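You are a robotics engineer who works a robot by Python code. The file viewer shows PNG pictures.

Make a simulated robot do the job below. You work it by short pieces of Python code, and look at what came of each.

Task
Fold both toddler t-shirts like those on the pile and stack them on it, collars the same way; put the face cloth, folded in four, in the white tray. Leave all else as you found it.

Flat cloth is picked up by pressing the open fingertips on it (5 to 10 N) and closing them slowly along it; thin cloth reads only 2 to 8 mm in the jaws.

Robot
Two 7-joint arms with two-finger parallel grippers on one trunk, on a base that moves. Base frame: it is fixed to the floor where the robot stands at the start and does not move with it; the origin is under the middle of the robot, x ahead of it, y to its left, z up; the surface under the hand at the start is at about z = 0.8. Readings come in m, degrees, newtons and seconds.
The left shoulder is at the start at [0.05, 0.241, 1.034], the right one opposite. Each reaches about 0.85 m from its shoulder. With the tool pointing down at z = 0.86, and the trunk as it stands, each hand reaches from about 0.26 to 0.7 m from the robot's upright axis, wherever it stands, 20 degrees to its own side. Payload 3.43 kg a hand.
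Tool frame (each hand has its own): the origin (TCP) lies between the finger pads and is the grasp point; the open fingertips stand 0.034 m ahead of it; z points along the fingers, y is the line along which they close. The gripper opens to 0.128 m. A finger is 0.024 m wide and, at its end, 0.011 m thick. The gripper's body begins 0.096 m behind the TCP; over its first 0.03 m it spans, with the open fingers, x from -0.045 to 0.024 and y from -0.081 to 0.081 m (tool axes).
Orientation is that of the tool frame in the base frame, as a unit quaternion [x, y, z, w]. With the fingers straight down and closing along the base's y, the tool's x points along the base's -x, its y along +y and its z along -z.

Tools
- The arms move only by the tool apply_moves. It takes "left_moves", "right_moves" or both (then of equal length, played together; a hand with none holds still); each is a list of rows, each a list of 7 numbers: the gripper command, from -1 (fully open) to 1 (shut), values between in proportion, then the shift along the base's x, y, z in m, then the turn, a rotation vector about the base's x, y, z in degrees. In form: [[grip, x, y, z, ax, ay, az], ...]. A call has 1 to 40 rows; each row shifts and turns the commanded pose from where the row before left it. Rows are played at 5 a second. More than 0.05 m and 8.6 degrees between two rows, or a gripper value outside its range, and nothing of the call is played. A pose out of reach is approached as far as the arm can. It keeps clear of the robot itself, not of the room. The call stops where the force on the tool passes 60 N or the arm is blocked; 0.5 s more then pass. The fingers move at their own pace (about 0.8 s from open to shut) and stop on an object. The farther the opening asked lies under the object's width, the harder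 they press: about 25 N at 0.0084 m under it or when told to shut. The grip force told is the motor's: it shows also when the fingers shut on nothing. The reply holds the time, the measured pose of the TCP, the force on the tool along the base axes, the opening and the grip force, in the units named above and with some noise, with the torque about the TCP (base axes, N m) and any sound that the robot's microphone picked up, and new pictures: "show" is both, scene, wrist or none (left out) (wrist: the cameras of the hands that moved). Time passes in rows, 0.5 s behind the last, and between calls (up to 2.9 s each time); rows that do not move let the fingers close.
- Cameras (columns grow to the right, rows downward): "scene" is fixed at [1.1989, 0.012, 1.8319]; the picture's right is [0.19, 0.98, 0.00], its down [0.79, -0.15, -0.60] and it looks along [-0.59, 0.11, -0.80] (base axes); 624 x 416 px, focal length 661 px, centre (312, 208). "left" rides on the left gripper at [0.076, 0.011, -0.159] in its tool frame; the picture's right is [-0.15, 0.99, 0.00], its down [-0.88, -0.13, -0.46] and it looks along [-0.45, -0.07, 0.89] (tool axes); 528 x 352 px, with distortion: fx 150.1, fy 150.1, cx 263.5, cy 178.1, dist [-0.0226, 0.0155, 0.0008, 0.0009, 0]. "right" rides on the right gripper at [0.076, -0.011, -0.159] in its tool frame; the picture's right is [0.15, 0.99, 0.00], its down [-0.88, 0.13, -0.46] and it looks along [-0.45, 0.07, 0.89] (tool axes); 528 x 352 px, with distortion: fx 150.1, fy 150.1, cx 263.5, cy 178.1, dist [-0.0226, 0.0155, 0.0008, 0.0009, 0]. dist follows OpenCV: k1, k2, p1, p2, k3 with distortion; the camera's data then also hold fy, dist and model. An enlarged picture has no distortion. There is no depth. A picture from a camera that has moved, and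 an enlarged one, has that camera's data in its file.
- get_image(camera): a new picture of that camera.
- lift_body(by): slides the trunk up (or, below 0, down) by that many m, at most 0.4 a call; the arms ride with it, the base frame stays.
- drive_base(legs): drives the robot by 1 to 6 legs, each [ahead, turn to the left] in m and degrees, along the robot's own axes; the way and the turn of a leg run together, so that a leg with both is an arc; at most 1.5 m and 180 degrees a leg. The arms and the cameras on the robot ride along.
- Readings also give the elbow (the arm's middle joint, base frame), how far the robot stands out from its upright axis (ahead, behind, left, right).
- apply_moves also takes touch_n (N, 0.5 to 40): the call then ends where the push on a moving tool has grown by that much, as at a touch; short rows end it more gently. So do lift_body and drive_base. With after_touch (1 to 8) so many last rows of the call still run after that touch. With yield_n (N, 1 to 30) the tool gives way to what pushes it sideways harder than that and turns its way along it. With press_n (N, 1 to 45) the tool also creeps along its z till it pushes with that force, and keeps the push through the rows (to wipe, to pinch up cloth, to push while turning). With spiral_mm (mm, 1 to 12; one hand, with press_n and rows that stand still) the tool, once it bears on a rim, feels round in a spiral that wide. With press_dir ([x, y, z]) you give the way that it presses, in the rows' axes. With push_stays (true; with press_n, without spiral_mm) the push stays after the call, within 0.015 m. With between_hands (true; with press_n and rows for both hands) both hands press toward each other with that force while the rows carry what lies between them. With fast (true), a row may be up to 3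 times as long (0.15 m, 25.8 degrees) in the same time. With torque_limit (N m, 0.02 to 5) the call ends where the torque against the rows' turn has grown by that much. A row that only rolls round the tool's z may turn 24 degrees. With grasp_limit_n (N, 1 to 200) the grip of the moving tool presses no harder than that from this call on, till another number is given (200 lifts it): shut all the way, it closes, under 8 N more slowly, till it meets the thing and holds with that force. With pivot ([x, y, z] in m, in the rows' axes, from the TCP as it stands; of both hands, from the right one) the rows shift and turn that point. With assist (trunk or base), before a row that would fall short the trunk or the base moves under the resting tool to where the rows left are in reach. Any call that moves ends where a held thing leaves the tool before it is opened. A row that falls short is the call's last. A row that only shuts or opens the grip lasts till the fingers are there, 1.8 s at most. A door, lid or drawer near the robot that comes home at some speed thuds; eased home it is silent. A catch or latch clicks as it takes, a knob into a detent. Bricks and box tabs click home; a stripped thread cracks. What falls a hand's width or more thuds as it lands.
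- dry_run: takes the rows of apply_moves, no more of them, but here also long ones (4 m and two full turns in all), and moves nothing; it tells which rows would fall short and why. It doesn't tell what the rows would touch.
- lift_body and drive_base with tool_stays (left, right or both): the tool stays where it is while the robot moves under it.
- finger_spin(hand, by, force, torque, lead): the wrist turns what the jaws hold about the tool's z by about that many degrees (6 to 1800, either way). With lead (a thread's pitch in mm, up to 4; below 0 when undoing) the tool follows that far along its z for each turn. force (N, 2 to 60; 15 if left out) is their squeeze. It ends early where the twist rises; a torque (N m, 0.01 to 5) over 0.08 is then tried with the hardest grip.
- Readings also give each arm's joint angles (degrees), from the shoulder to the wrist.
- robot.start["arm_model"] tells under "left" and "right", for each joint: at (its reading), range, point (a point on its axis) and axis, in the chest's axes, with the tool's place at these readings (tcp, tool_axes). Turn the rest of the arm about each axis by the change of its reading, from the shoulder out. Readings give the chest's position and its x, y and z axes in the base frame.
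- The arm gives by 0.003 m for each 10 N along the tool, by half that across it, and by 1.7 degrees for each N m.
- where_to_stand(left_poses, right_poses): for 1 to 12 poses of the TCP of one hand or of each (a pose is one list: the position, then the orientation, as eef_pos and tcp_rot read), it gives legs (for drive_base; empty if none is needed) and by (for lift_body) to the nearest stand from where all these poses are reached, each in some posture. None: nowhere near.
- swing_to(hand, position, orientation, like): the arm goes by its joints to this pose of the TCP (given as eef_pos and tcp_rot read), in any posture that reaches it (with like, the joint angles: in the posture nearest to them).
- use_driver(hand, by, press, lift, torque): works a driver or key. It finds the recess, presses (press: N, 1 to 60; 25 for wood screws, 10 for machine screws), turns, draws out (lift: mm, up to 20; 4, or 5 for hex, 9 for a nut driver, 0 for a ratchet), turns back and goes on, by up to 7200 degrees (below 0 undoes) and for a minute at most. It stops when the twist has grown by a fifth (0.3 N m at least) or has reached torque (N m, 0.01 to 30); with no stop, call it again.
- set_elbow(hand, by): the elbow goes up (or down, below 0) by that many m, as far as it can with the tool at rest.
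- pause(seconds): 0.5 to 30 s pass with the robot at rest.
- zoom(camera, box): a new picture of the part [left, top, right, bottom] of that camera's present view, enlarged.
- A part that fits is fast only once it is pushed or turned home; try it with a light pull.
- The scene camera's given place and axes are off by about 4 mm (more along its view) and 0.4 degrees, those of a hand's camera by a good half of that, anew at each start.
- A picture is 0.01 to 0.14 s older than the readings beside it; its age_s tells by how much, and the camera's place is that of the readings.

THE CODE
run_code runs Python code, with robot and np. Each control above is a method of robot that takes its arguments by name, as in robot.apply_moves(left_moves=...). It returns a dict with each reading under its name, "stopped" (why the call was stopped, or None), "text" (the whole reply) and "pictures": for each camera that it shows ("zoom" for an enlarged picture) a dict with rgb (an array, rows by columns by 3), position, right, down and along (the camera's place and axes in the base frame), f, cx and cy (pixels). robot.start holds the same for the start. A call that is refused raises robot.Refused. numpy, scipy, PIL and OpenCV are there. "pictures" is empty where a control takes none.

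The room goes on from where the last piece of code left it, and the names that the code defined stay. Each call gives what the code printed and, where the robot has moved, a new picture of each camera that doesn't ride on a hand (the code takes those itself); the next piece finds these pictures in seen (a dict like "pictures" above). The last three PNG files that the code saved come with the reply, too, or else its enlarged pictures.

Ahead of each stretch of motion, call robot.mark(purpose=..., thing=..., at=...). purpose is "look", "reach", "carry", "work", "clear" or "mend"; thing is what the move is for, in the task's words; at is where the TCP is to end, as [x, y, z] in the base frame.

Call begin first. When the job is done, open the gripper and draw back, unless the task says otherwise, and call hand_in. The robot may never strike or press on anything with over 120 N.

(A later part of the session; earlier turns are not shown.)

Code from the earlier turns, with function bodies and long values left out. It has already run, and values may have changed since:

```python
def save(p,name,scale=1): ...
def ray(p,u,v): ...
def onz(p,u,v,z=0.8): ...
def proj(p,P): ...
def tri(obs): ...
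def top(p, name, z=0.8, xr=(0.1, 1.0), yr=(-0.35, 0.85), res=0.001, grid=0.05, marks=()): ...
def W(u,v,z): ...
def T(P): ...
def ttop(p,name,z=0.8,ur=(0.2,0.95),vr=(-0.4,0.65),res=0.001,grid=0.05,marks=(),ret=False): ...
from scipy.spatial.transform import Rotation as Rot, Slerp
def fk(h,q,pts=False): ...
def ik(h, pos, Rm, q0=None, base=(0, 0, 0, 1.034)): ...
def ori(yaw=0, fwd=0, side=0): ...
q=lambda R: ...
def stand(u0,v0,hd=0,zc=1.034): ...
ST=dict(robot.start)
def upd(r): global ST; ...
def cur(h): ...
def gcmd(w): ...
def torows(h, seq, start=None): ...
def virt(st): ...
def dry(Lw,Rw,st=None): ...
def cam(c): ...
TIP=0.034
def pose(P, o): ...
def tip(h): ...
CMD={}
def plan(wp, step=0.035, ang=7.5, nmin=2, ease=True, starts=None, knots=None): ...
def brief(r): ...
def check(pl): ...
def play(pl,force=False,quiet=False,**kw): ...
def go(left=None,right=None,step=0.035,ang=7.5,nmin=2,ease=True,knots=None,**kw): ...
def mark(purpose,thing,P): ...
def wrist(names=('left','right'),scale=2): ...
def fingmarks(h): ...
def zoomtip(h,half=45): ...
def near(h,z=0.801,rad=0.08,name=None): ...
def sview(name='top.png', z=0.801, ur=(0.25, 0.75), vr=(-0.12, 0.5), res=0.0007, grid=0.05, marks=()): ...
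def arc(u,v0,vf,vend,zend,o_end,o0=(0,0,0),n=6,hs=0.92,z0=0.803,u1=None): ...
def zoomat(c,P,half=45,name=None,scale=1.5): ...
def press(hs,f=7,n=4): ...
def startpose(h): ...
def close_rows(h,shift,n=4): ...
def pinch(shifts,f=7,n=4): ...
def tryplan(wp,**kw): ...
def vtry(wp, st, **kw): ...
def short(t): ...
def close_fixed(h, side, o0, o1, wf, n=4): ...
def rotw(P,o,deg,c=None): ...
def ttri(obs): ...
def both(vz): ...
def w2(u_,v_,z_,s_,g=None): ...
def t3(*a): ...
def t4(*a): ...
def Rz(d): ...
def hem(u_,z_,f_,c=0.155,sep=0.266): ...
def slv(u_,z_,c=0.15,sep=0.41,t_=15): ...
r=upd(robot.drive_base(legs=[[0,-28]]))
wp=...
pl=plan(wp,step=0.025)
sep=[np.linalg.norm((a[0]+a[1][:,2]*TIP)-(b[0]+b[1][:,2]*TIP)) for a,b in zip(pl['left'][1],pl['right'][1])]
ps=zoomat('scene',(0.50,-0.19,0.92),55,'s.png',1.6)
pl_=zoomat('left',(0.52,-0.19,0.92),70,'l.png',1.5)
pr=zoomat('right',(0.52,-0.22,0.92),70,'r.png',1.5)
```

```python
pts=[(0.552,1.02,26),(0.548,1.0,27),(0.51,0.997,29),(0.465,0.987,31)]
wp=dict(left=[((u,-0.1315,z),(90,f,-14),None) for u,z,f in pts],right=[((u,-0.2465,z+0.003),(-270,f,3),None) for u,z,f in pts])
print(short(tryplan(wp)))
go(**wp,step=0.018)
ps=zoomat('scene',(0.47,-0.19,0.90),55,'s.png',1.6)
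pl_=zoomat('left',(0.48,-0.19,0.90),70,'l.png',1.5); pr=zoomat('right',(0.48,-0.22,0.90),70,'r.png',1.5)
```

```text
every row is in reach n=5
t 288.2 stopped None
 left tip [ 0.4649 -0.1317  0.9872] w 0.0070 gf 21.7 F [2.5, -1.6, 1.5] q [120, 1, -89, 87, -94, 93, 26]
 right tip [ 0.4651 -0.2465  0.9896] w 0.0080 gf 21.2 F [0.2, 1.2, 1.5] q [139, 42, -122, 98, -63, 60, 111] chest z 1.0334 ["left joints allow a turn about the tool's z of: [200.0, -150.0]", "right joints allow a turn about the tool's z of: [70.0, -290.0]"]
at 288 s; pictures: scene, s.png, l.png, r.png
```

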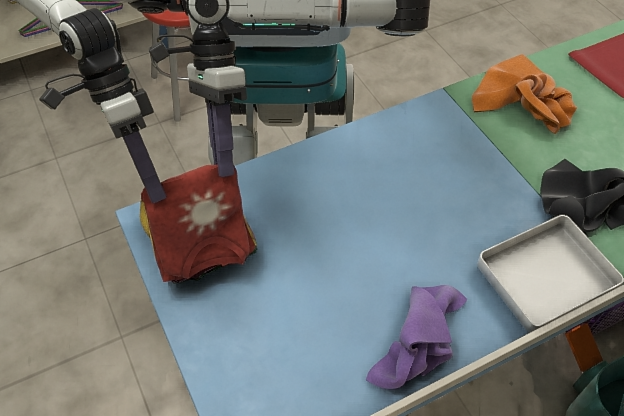

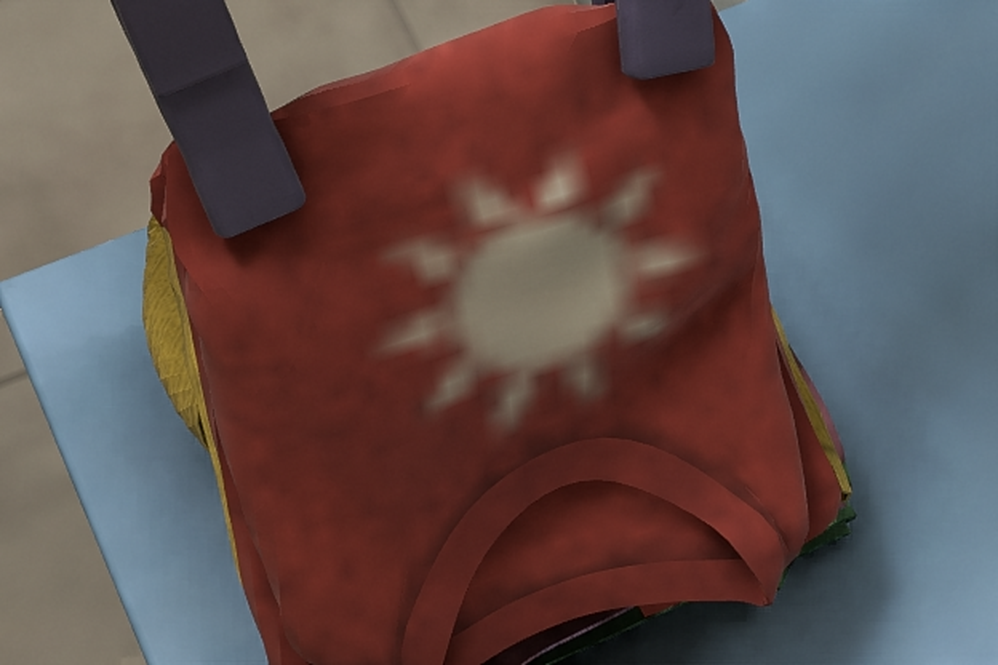

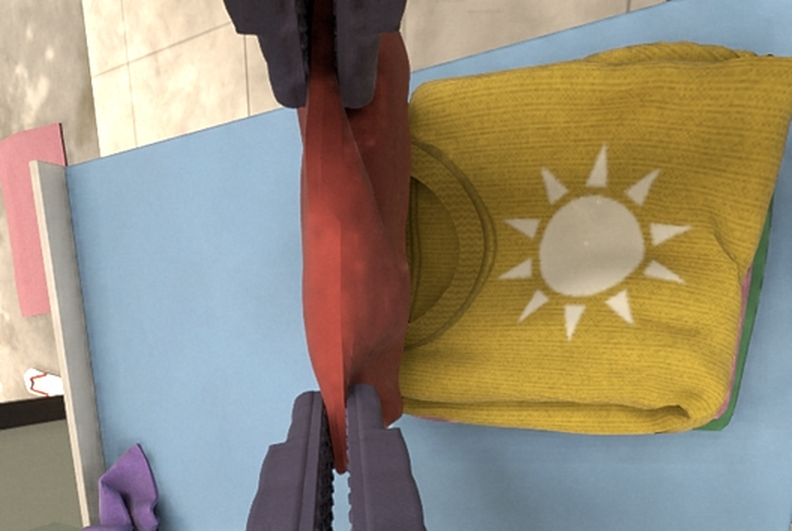

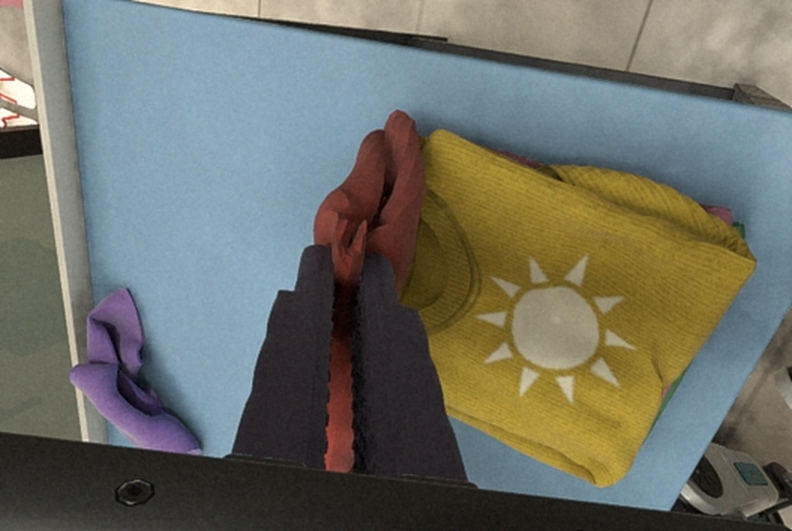

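```python
pts=[(0.425,0.962,32),(0.39,0.928,33),(0.372,0.898,34)]
wp=dict(left=[((u,-0.1325,z),(90,f,-14),None) for u,z,f in pts],right=[((u,-0.2475,z+0.002),(-270,f,3),None) for u,z,f in pts])
print(short(tryplan(wp)))
go(**wp,step=0.018)
ps=zoomat('scene',(0.45,-0.19,0.87),50,'s.png',1.6)
sview('top.png',0.87,(0.28,0.60),(-0.34,-0.05),0.0005,0.02)
pr=zoomat('right',(0.44,-0.22,0.87),70,'r.png',1.5)
```

```text
every row is in reach n=5
t 291.0 stopped None
 left tip [ 0.3715 -0.1324  0.8978] w 0.0070 gf 22.4 F [1.7, -1.3, 0.8] q [118, -10, -95, 99, -97, 93, 50]
 right tip [ 0.372  -0.2475  0.8998] w 0.0080 gf 20.4 F [-0.4, 0.5, 0.2] q [137, 65, -125, 126, -85, 56, 123] chest z 1.0339 ["left joints allow a turn about the tool's z of: [220.0, -130.0]", "right joints allow a turn about the tool's z of: [50.0, -290.0]"]
at 291 s; pictures: scene, s.png, top.png, r.png
```

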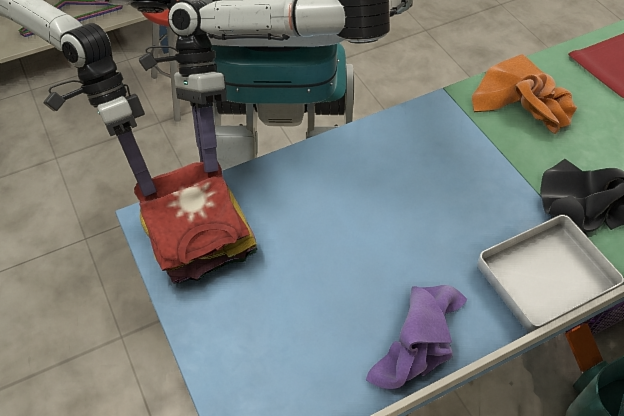

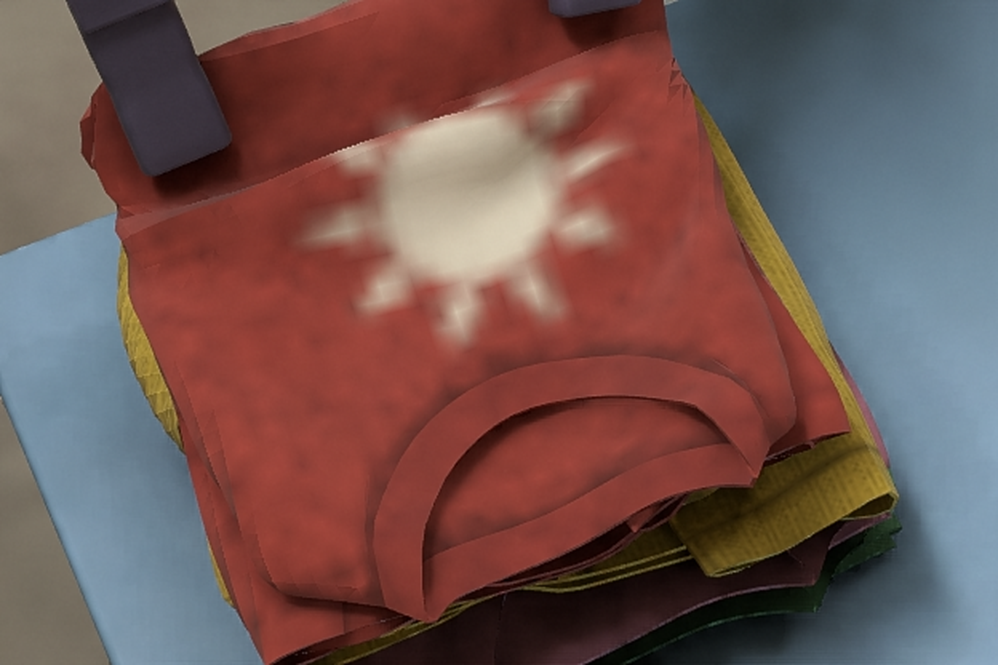

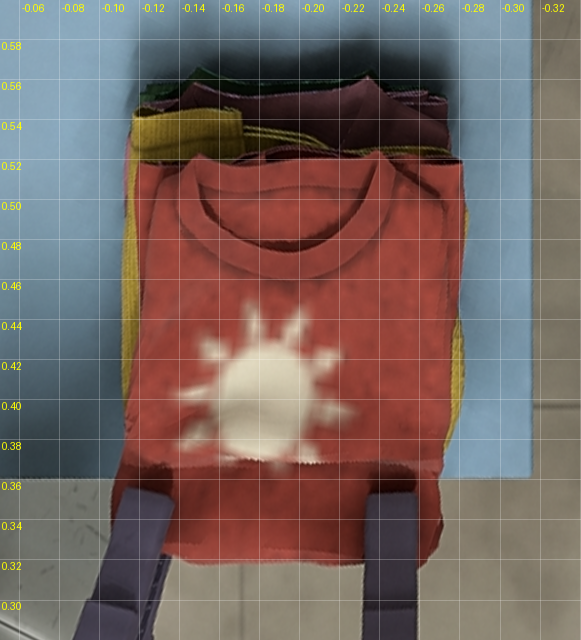

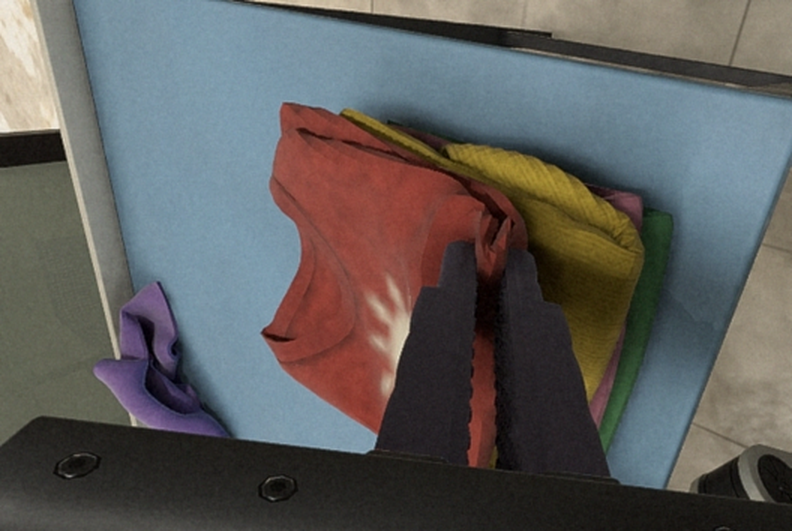

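```python
go(left=[((0.366,-0.133,0.886),(90,36,-14),None)],right=[((0.366,-0.248,0.887),(-270,36,3),None)],quiet=True)
mark('clear','folded red t-shirt',(0.325,-0.133,0.94))
go(left=[((0.364,-0.133,0.889),(90,36,-14),0.023)],right=[((0.364,-0.248,0.890),(-270,36,3),0.023)],nmin=3,quiet=True)
pts=[(0.343,0.901,34),(0.328,0.92,30),(0.328,0.95,26)]
wp=dict(left=[((u,-0.133,z),(90,f,-14),None) for u,z,f in pts],right=[((u,-0.248,z),(-270,f,3),None) for u,z,f in pts])
go(**wp,step=0.016)
ps=zoomat('scene',(0.43,-0.19,0.87),50,'s.png',1.6)
ttop(zoomat('left',(0.43,-0.19,0.86),90),'l.png',0.875,(0.28,0.60),(-0.34,-0.05),0.0005,0.02)
pr=zoomat('right',(0.42,-0.22,0.87),70,'r.png',1.5)
```

```text
t 294.9 stopped None
 left tip [ 0.3277 -0.1325  0.9501] w 0.0230 gf 0.0 F [1.0, -0.5, -0.2] q [120, -9, -84, 95, -89, 96, 45]
 right tip [ 0.3275 -0.2476  0.9502] w 0.0230 gf 0.0 F [0.6, 0.0, -1.4] q [141, 66, -115, 122, -71, 74, 118] chest z 1.0341 ["left joints allow a turn about the tool's z of: [210.0, -130.0]", "right joints allow a turn about the tool's z of: [60.0, -290.0]"]
at 295 s; pictures: scene, s.png, l.png, r.png
```

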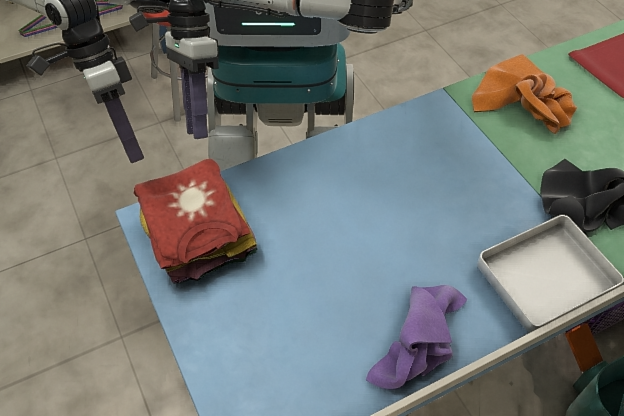

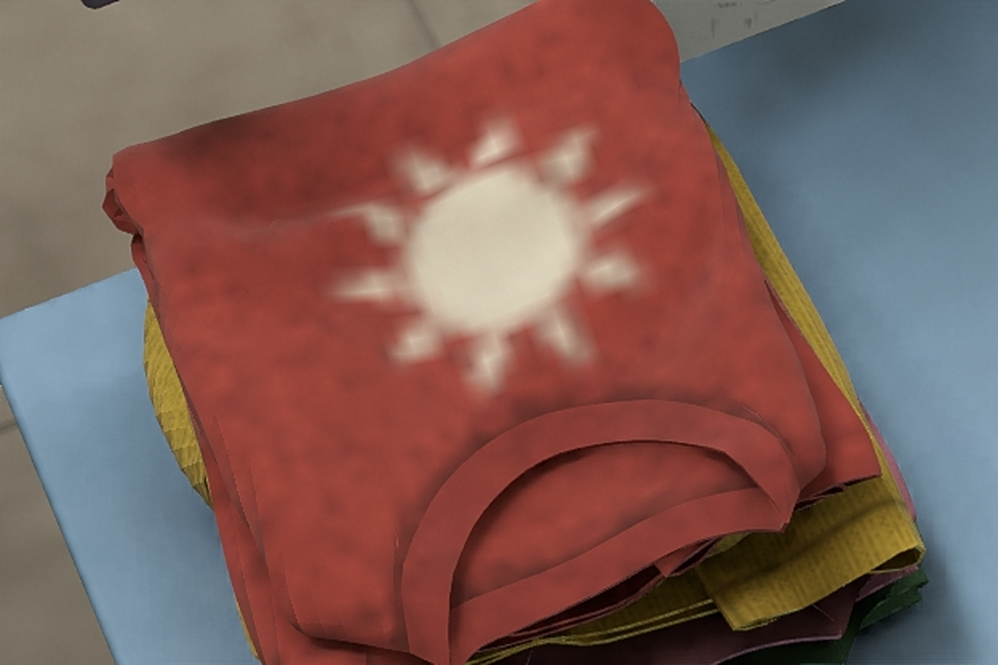

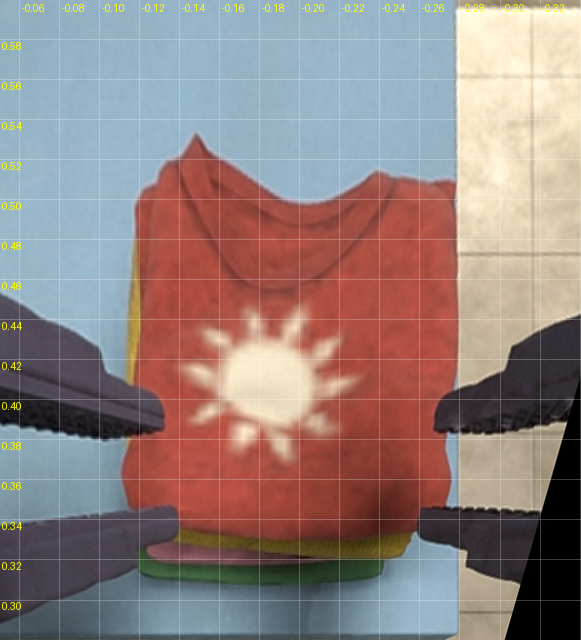

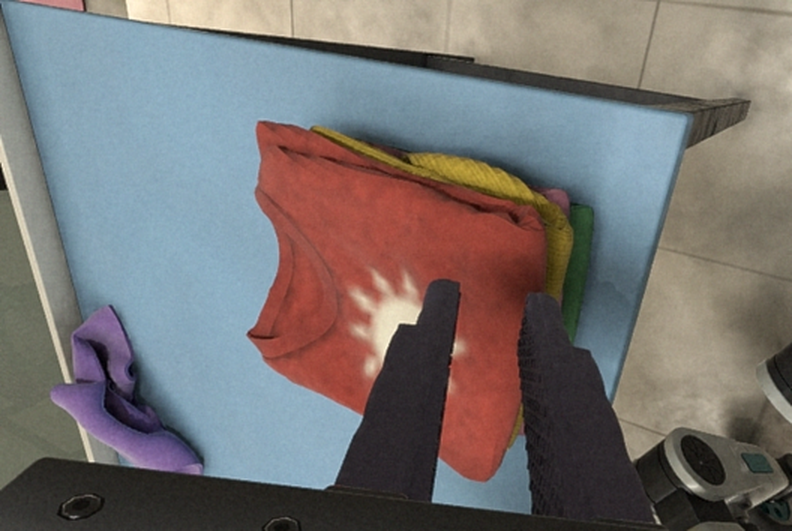

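```python
pS=zoomat('scene',(0.785,0.065,0.81),48,'s.png',2.0)
sview('top.png',0.805,(0.66,0.90),(-0.09,0.23),0.00035,0.02)
pL=zoomat('left',(0.785,0.065,0.81),30,'l.png',1.6)
```

```text
at 295 s; pictures: s.png, top.png, l.png
```

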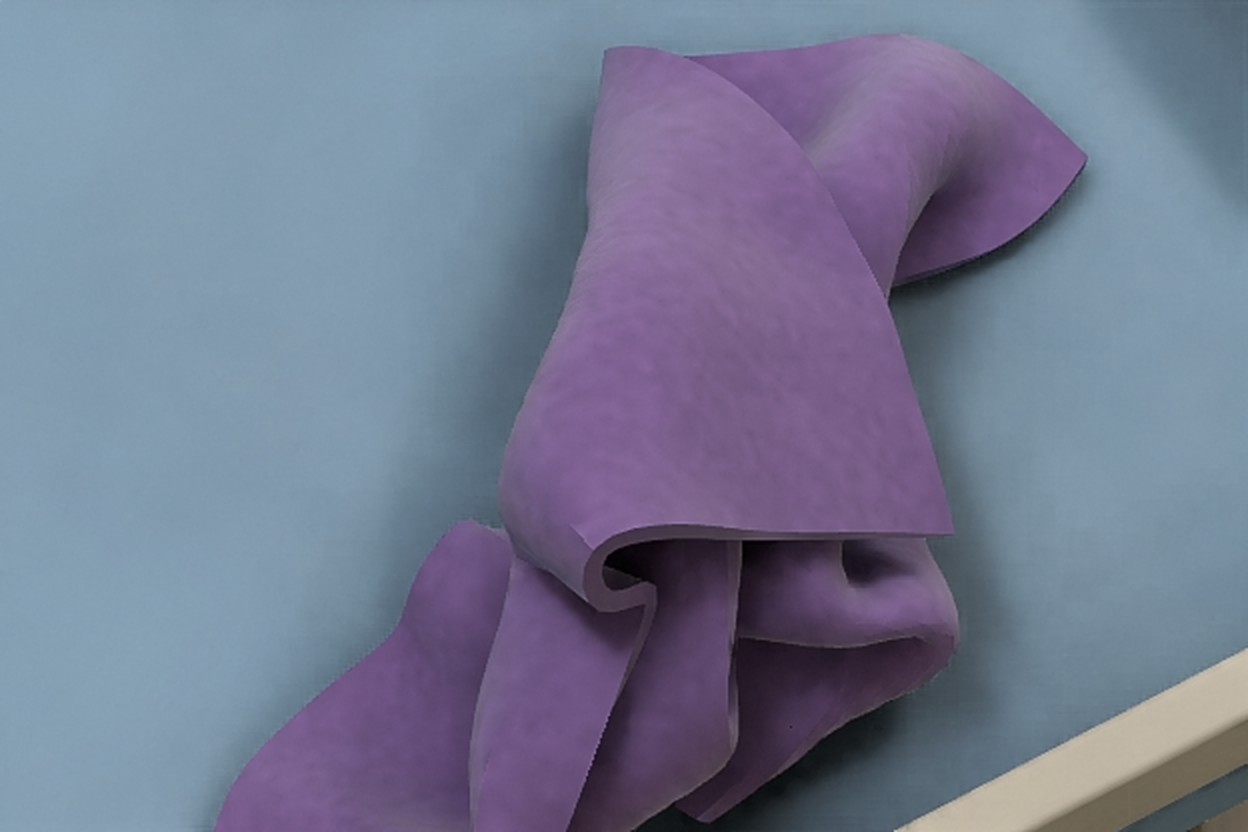

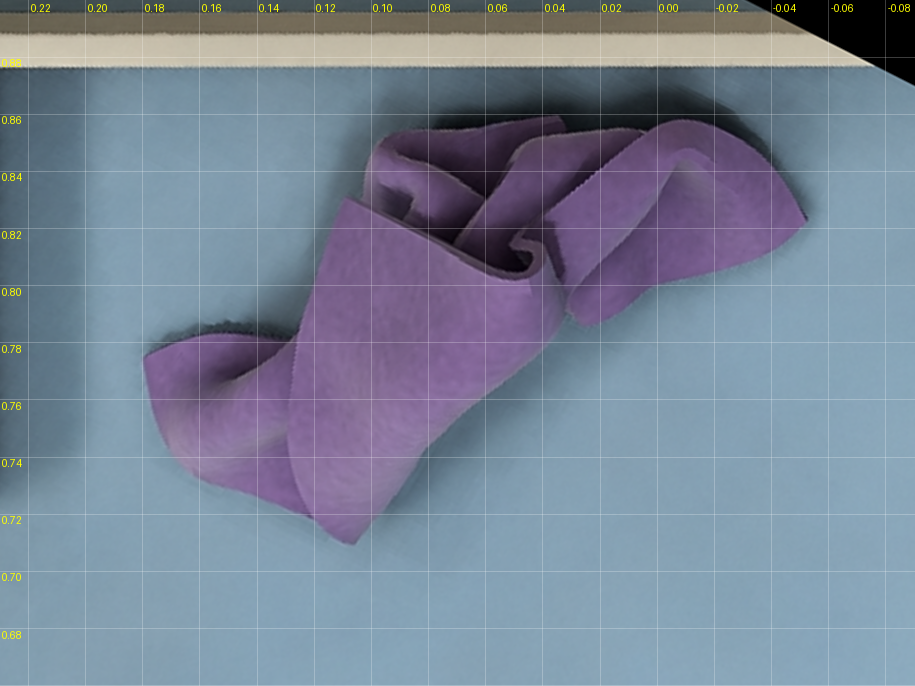

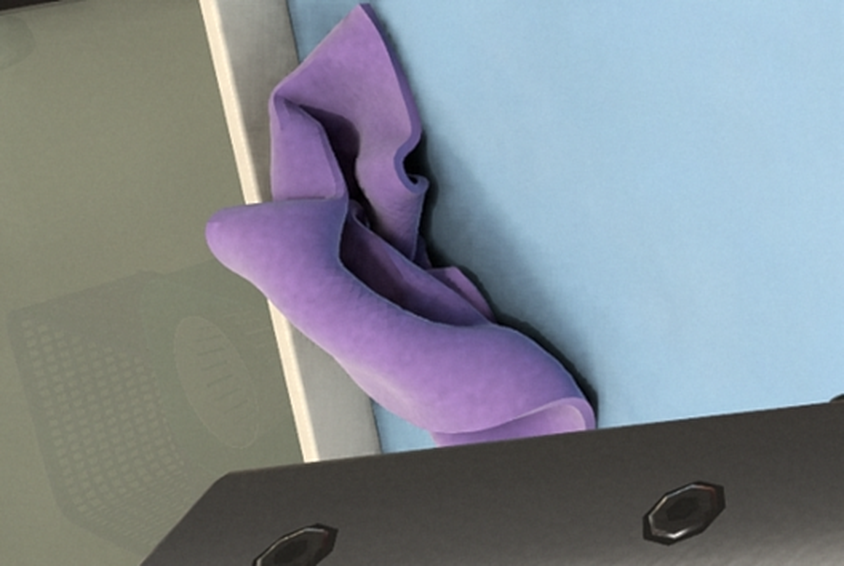

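```python
save(cam('left'),'l.png',2); save(cam('right'),'r.png',2)
print(T(np.r_[ST['robot x, y, heading'][:2],0]), ST['stands out'])
```

```text
[0.04372605 0.14850011 0.        ] [0.46, 0.28, 0.3, 0.58]
at 295 s; pictures: l.png, r.png
```

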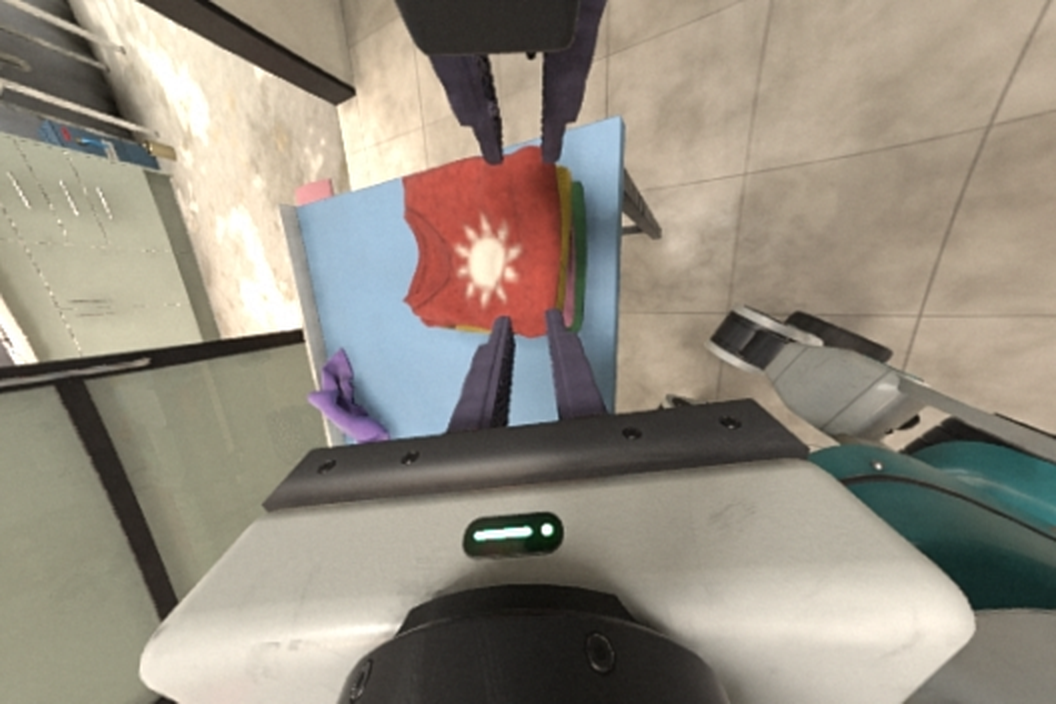

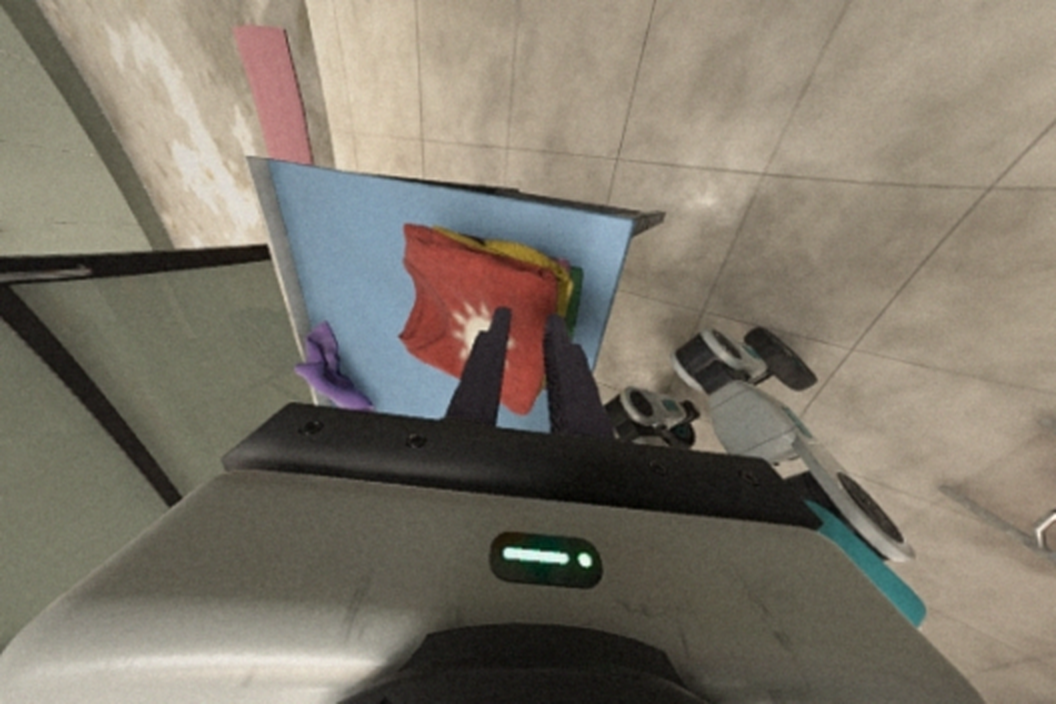

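```python
mark('reach','face cloth, top corner',(0.82,0.11,0.84))
r=upd(robot.drive_base(legs=[[0.03,28]])); CMD.clear(); brief(r); print(r['robot x, y, heading'],T(np.r_[r['robot x, y, heading'][:2],0]))
for h in('left','right'): print(h,np.round(np.degrees(Rot.from_matrix(cur(h)[1]@ori(90).T).as_rotvec()),1))
wp=dict(left=[((0.56,0.12,0.955),(70,30,-14),0.035),((0.73,0.125,0.935),(0,38,-12),0.045)])
print(short(tryplan(wp)))
```

```text
t 296.8 stopped None
 left tip [0.4557 0.0251 0.9502] w 0.0230 gf 0.1 F [1.8, 0.1, 1.8] q [120, -9, -84, 95, -89, 96, 45]
 right tip [ 0.5105 -0.0761  0.95  ] w 0.0230 gf 0.0 F [0.9, 0.7, -0.2] q [140, 66, -115, 122, -71, 74, 117] chest z 1.0341 
[0.0315, 0.1615, 16.4] [0.07479518 0.14656119 0.        ]
left [  0.8 -29.7  30.5]
right [ 16.  -21.1  27.2]
every row is in reach n=18
at 297 s; pictures: scene
```

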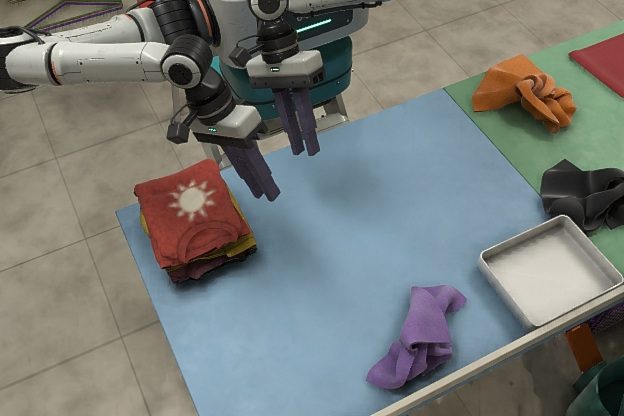

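```python
wp=dict(left=[((0.54,0.11,0.955),(90,26,-14),0.03),((0.66,0.135,0.945),(35,34,-12),0.04),((0.745,0.13,0.925),(0,38,-10),0.045)])
go(**wp,step=0.035)
pS=zoomat('scene',(0.80,0.10,0.83),40,'s.png',1.8)
pL=zoomat('left',(0.80,0.10,0.83),55,'l.png',1.8)
pR=zoomat('right',(0.80,0.10,0.83),35,'r.png',1.8)
```

```text
t 301.0 stopped None
 left tip [0.7453 0.1308 0.9251] w 0.0438 gf 0.0 F [2.7, -1.6, 0.4] q [106, 10, -96, 73, -105, 68, -109]
 right tip [ 0.5109 -0.0755  0.95  ] w 0.0230 gf 0.1 F [0.2, -0.2, 0.8] q [140, 66, -115, 122, -71, 74, 117] chest z 1.0341 ["left joints allow a turn about the tool's z of: [60.0, -310.0]"]
at 301 s; pictures: scene, s.png, l.png, r.png
```

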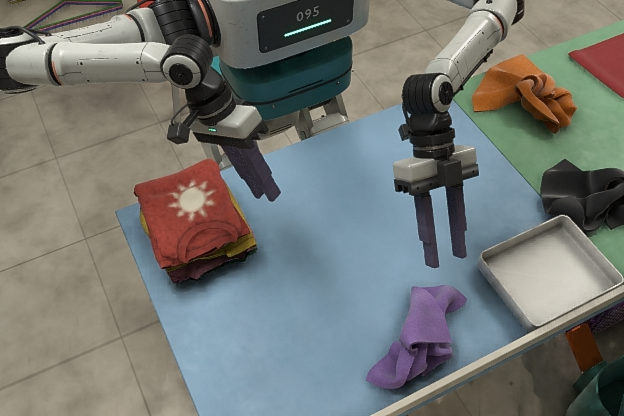

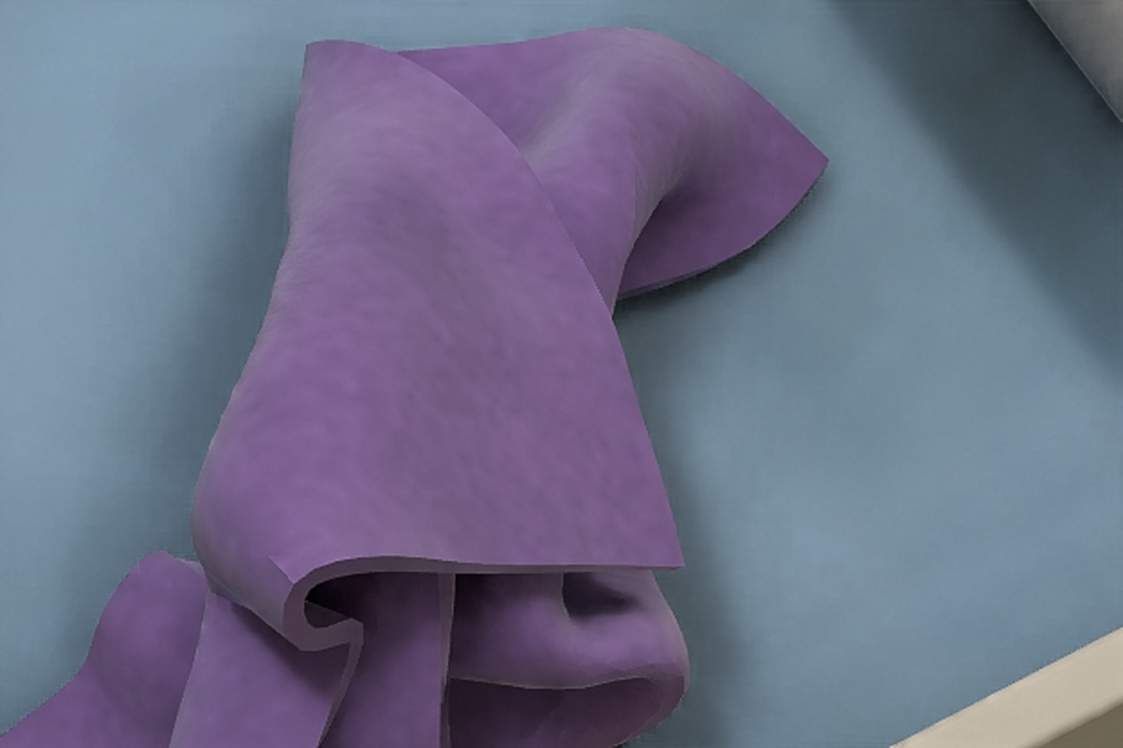

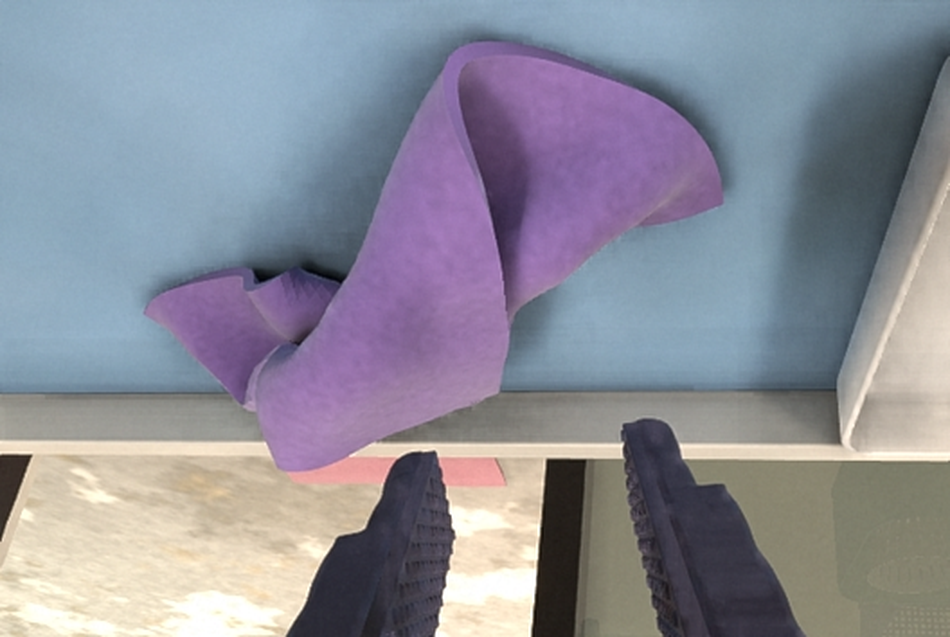

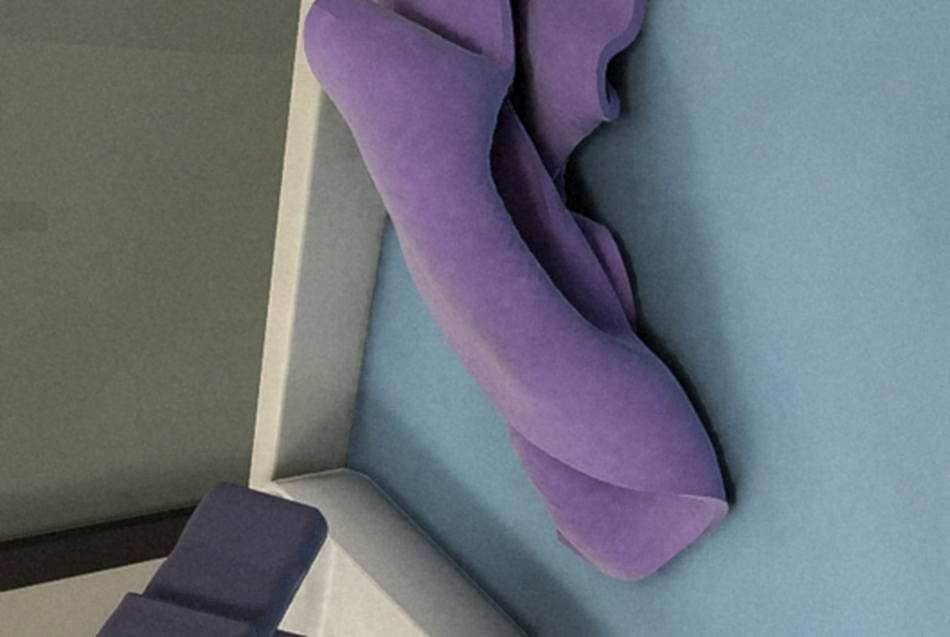

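```python
print('B',t4((pS,683,567,1.8),(pL,500,392,1.8)))
print('A',t4((pS,828,158,1.8),(pL,722,203,1.8)))
print('loop',t4((pS,307,43,1.8),(pL,452,58,1.8)))
print('curl',t4((pS,310,575,1.8),(pL,290,470,1.8)))
# points on the edge B-A by epipolar search
eS=[(683,567),(655,465),(630,375),(610,310),(570,235),(525,160),(460,97),(390,52)]
eL=np.array([(500,392),(504,360),(509,330),(506,300),(500,255),(490,200),(478,160),(463,115),(456,80),(462,55)],float)
for x,y in eS[1:]:
    best=None
    for i in range(len(eL)-1):
        for s in np.linspace(0,1,8):
            q=eL[i]*(1-s)+eL[i+1]*s
            P,res=t4((pS,x,y,1.8),(pL,q[0],q[1],1.8)); e=np.abs(np.array(res)).sum()
            if best is None or e<best[0]: best=(e,P)
    print((x,y),best)
```

```text
B (array([0.8399, 0.0998, 0.8298]), [(2.2, -0.4), (-0.9, -0.4)])
A (array([0.7744, 0.1807, 0.804 ]), [(-1.2, 0.4), (0.7, 0.3)])
loop (array([0.7134, 0.104 , 0.813 ]), [(2.3, -0.0), (-1.4, -0.8)])
curl (array([0.8271, 0.0259, 0.8732]), [(5.7, 0.0), (-2.5, -1.0)])
(655, 465) (np.float64(0.1), array([0.8221, 0.1044, 0.8327]))
(630, 375) (np.float64(0.30000000000000004), array([0.8078, 0.1075, 0.8395]))
(610, 310) (np.float64(0.5), array([0.7966, 0.1101, 0.8428]))
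(570, 235) (np.float64(0.7999999999999999), array([0.78  , 0.1128, 0.8407]))
(525, 160) (np.float64(0.4), array([0.7639, 0.1137, 0.8414]))
(460, 97) (np.float64(1.4), array([0.7456, 0.1128, 0.8364]))
(390, 52) (np.float64(0.6), array([0.7286, 0.1095, 0.8289]))
at 301 s; pictures: none, as the robot has not moved
```

```python
oA=Rz(-26)@ori(0,22,0)
mark('reach','face cloth, left corner',(0.7685,0.1686,0.805))
wp=dict(left=[((0.763,0.165,0.875),Rz(-22)@ori(0,25,-2),0.046),((0.7685,0.169,0.838),oA,0.046)])
print(short(tryplan(wp)))
go(**wp,step=0.025)
near('left',0.804,0.06)
pL=zoomtip('left',45); save(pL,'l.png',1.5)
```

```text
every row is in reach n=6
t 302.9 stopped None
 left tip [0.7684 0.1692 0.8379] w 0.0470 gf 0.0 F [1.4, -1.7, 0.4] q [97, 3, -93, 43, -89, 72, -166]
 right tip [ 0.5109 -0.0755  0.95  ] w 0.0230 gf 0.1 F [-0.1, 0.4, 0.8] q [140, 66, -115, 122, -71, 74, 117] chest z 1.0341 ["left joints allow a turn about the tool's z of: [0.0, -340.0]"]
at 303 s; pictures: scene, left_near.png, l.png
```

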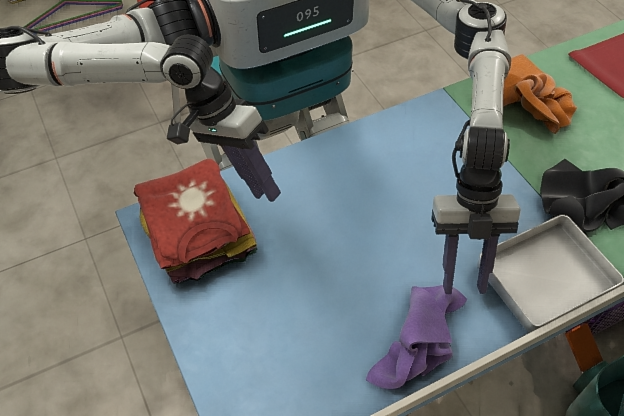

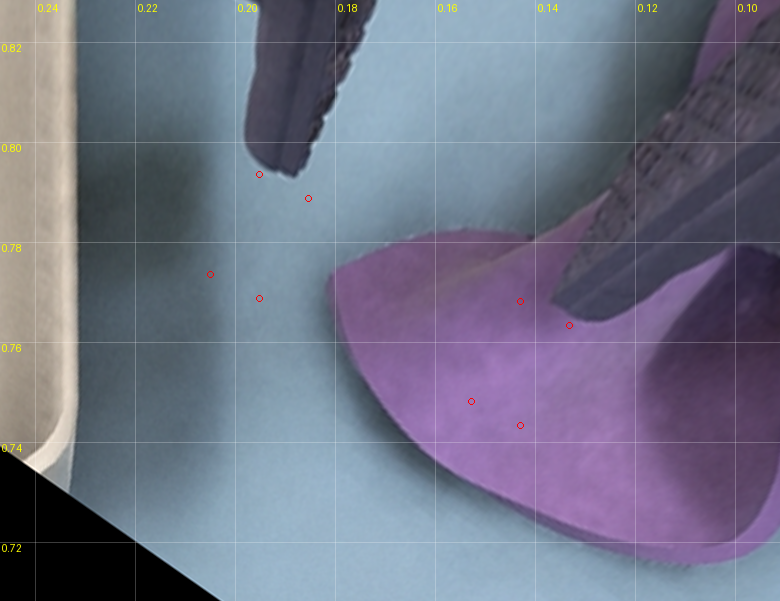

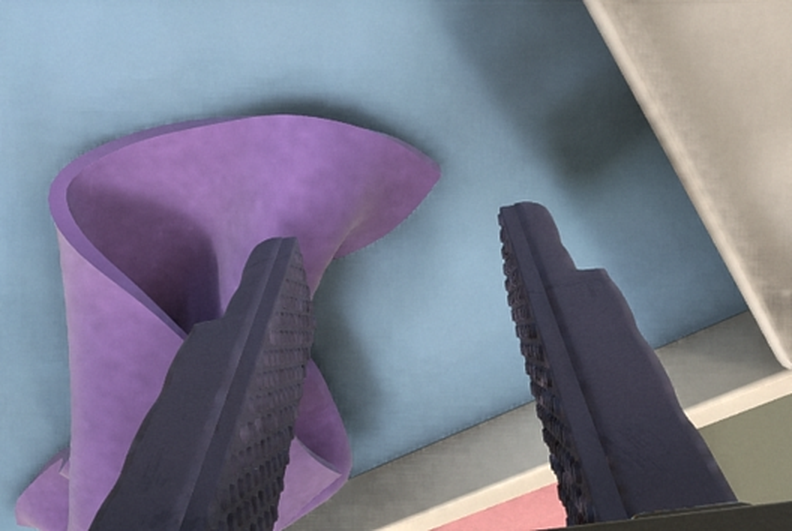

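```python
oA=Rz(-21)@ori(0,22,0); d=np.array([np.sin(np.radians(21)),np.cos(np.radians(21))])
go(left=[((0.773,0.167,0.809),oA,None)],quiet=True,step=0.015)
press(['left'],6,4)
near('left',0.804,0.06,'l0.png')
pinch({'left':(-0.018*d[0],-0.018*d[1],0)},6,4)
pL=zoomtip('left',40); save(pL,'l.png',1.5)
pS=zoomat('scene',(0.78,0.12,0.82),35,'s.png',1.6)
```

```text
t 305.3 stopped None
 left tip [0.7745 0.1672 0.8078] w 0.0470 gf 0.1 F [1.2, -0.7, 4.2] q [94, 2, -94, 40, -91, 69, -162]
 right tip [ 0.5107 -0.0755  0.9501] w 0.0230 gf 0.0 F [-0.1, 0.6, 1.2] q [140, 66, -115, 122, -71, 74, 117] chest z 1.0342 ["left joints allow a turn about the tool's z of: [10.0, -330.0]"]
t 306.9 stopped None
 left tip [0.7692 0.1522 0.8077] w 0.0048 gf 6.0 F [0.5, 0.8, 5.8] q [94, 0, -95, 42, -92, 69, -159]
 right tip [ 0.5105 -0.0755  0.9502] w 0.0230 gf 0.0 F [-0.2, 0.9, 1.3] q [140, 66, -115, 122, -71, 74, 117] chest z 1.0341 ["left joints allow a turn about the tool's z of: [10.0, -330.0]"]
at 307 s; pictures: scene, l0.png, l.png, s.png
```

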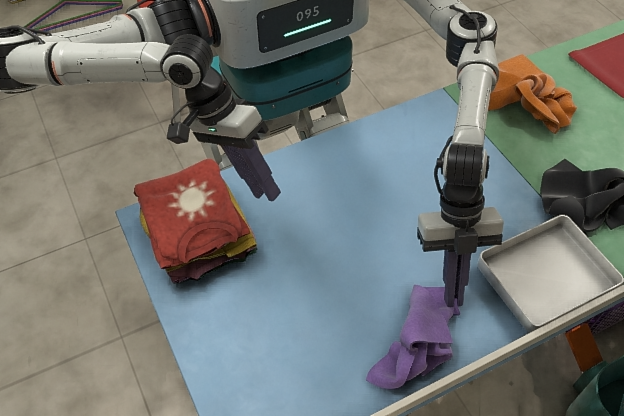

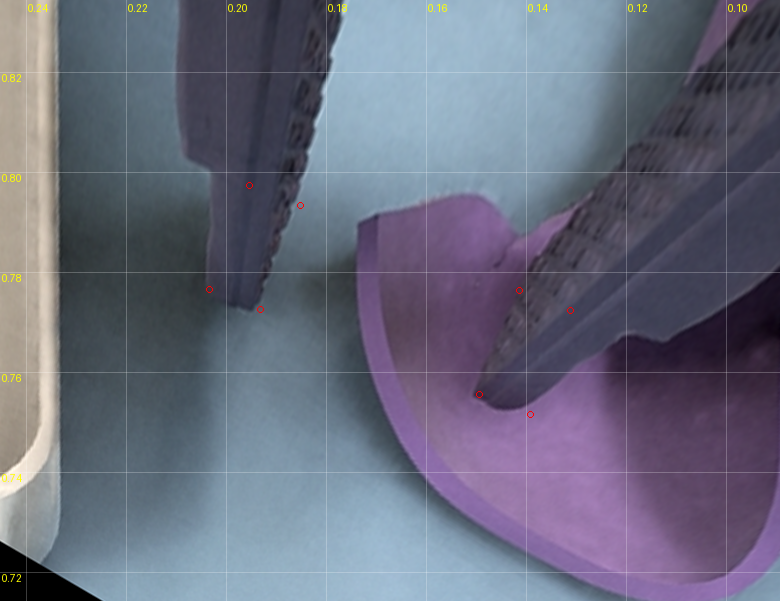

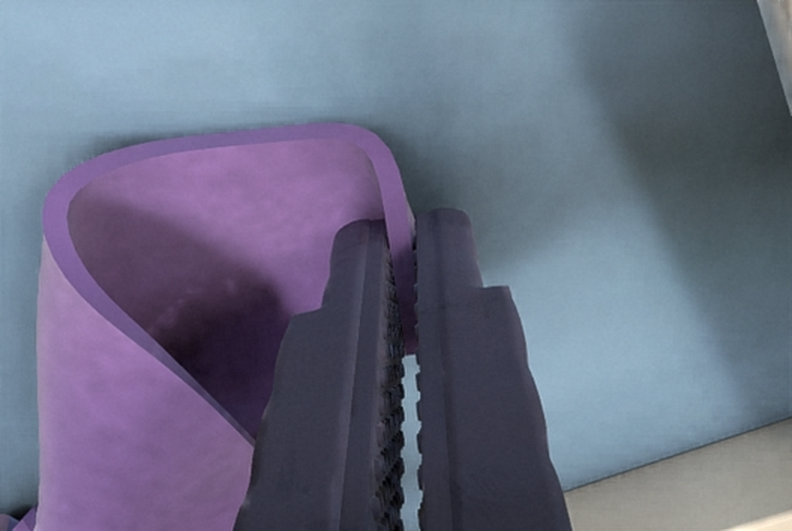

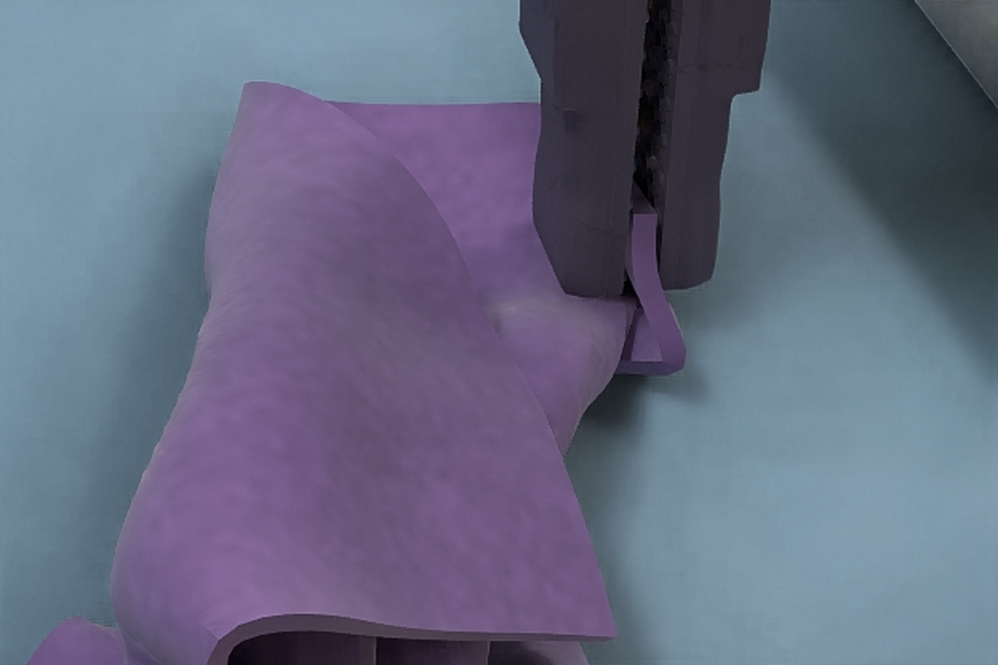

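```python
wp=dict(left=[((0.755,0.15,0.87),(-10,22,-8),None),((0.68,0.16,1.0),(30,22,-22),None),((0.58,0.19,1.13),(70,18,-38),None),((0.52,0.22,1.215),(90,12,-48),None)],
        right=[((0.505,-0.075,0.96),(-225,22,10),None),((0.495,-0.07,0.98),(-175,18,15),None),((0.485,-0.06,0.99),(-120,14,28),0.035),((0.48,-0.05,0.99),(-90,10,40),0.04)])
print(short(tryplan(wp)))
mark('work','face cloth: lift it to unfurl',(0.52,0.22,1.215))
go(**wp,step=0.03)
pS=zoomat('scene',(0.52,0.18,1.02),85,'s.png',1.6)
save(cam('right'),'r.png',2); save(cam('left'),'l.png',2)
```

```text
every row is in reach n=23
t 311.9 stopped None
 left tip [0.519  0.2181 1.2139] w 0.0042 gf 4.2 F [2.9, -1.9, -2.0] q [122, 41, -68, 80, -51, 87, -25]
 right tip [ 0.4816 -0.0503  0.99  ] w 0.0390 gf 0.0 F [-2.0, 1.4, 0.5] q [124, 76, -97, 114, -50, 75, -44] chest z 1.0341 ["left joints allow a turn about the tool's z of: [150.0, -230.0]", "right joints allow a turn about the tool's z of: [220.0, -130.0]"]
at 313 s; pictures: scene, s.png, r.png, l.png
```

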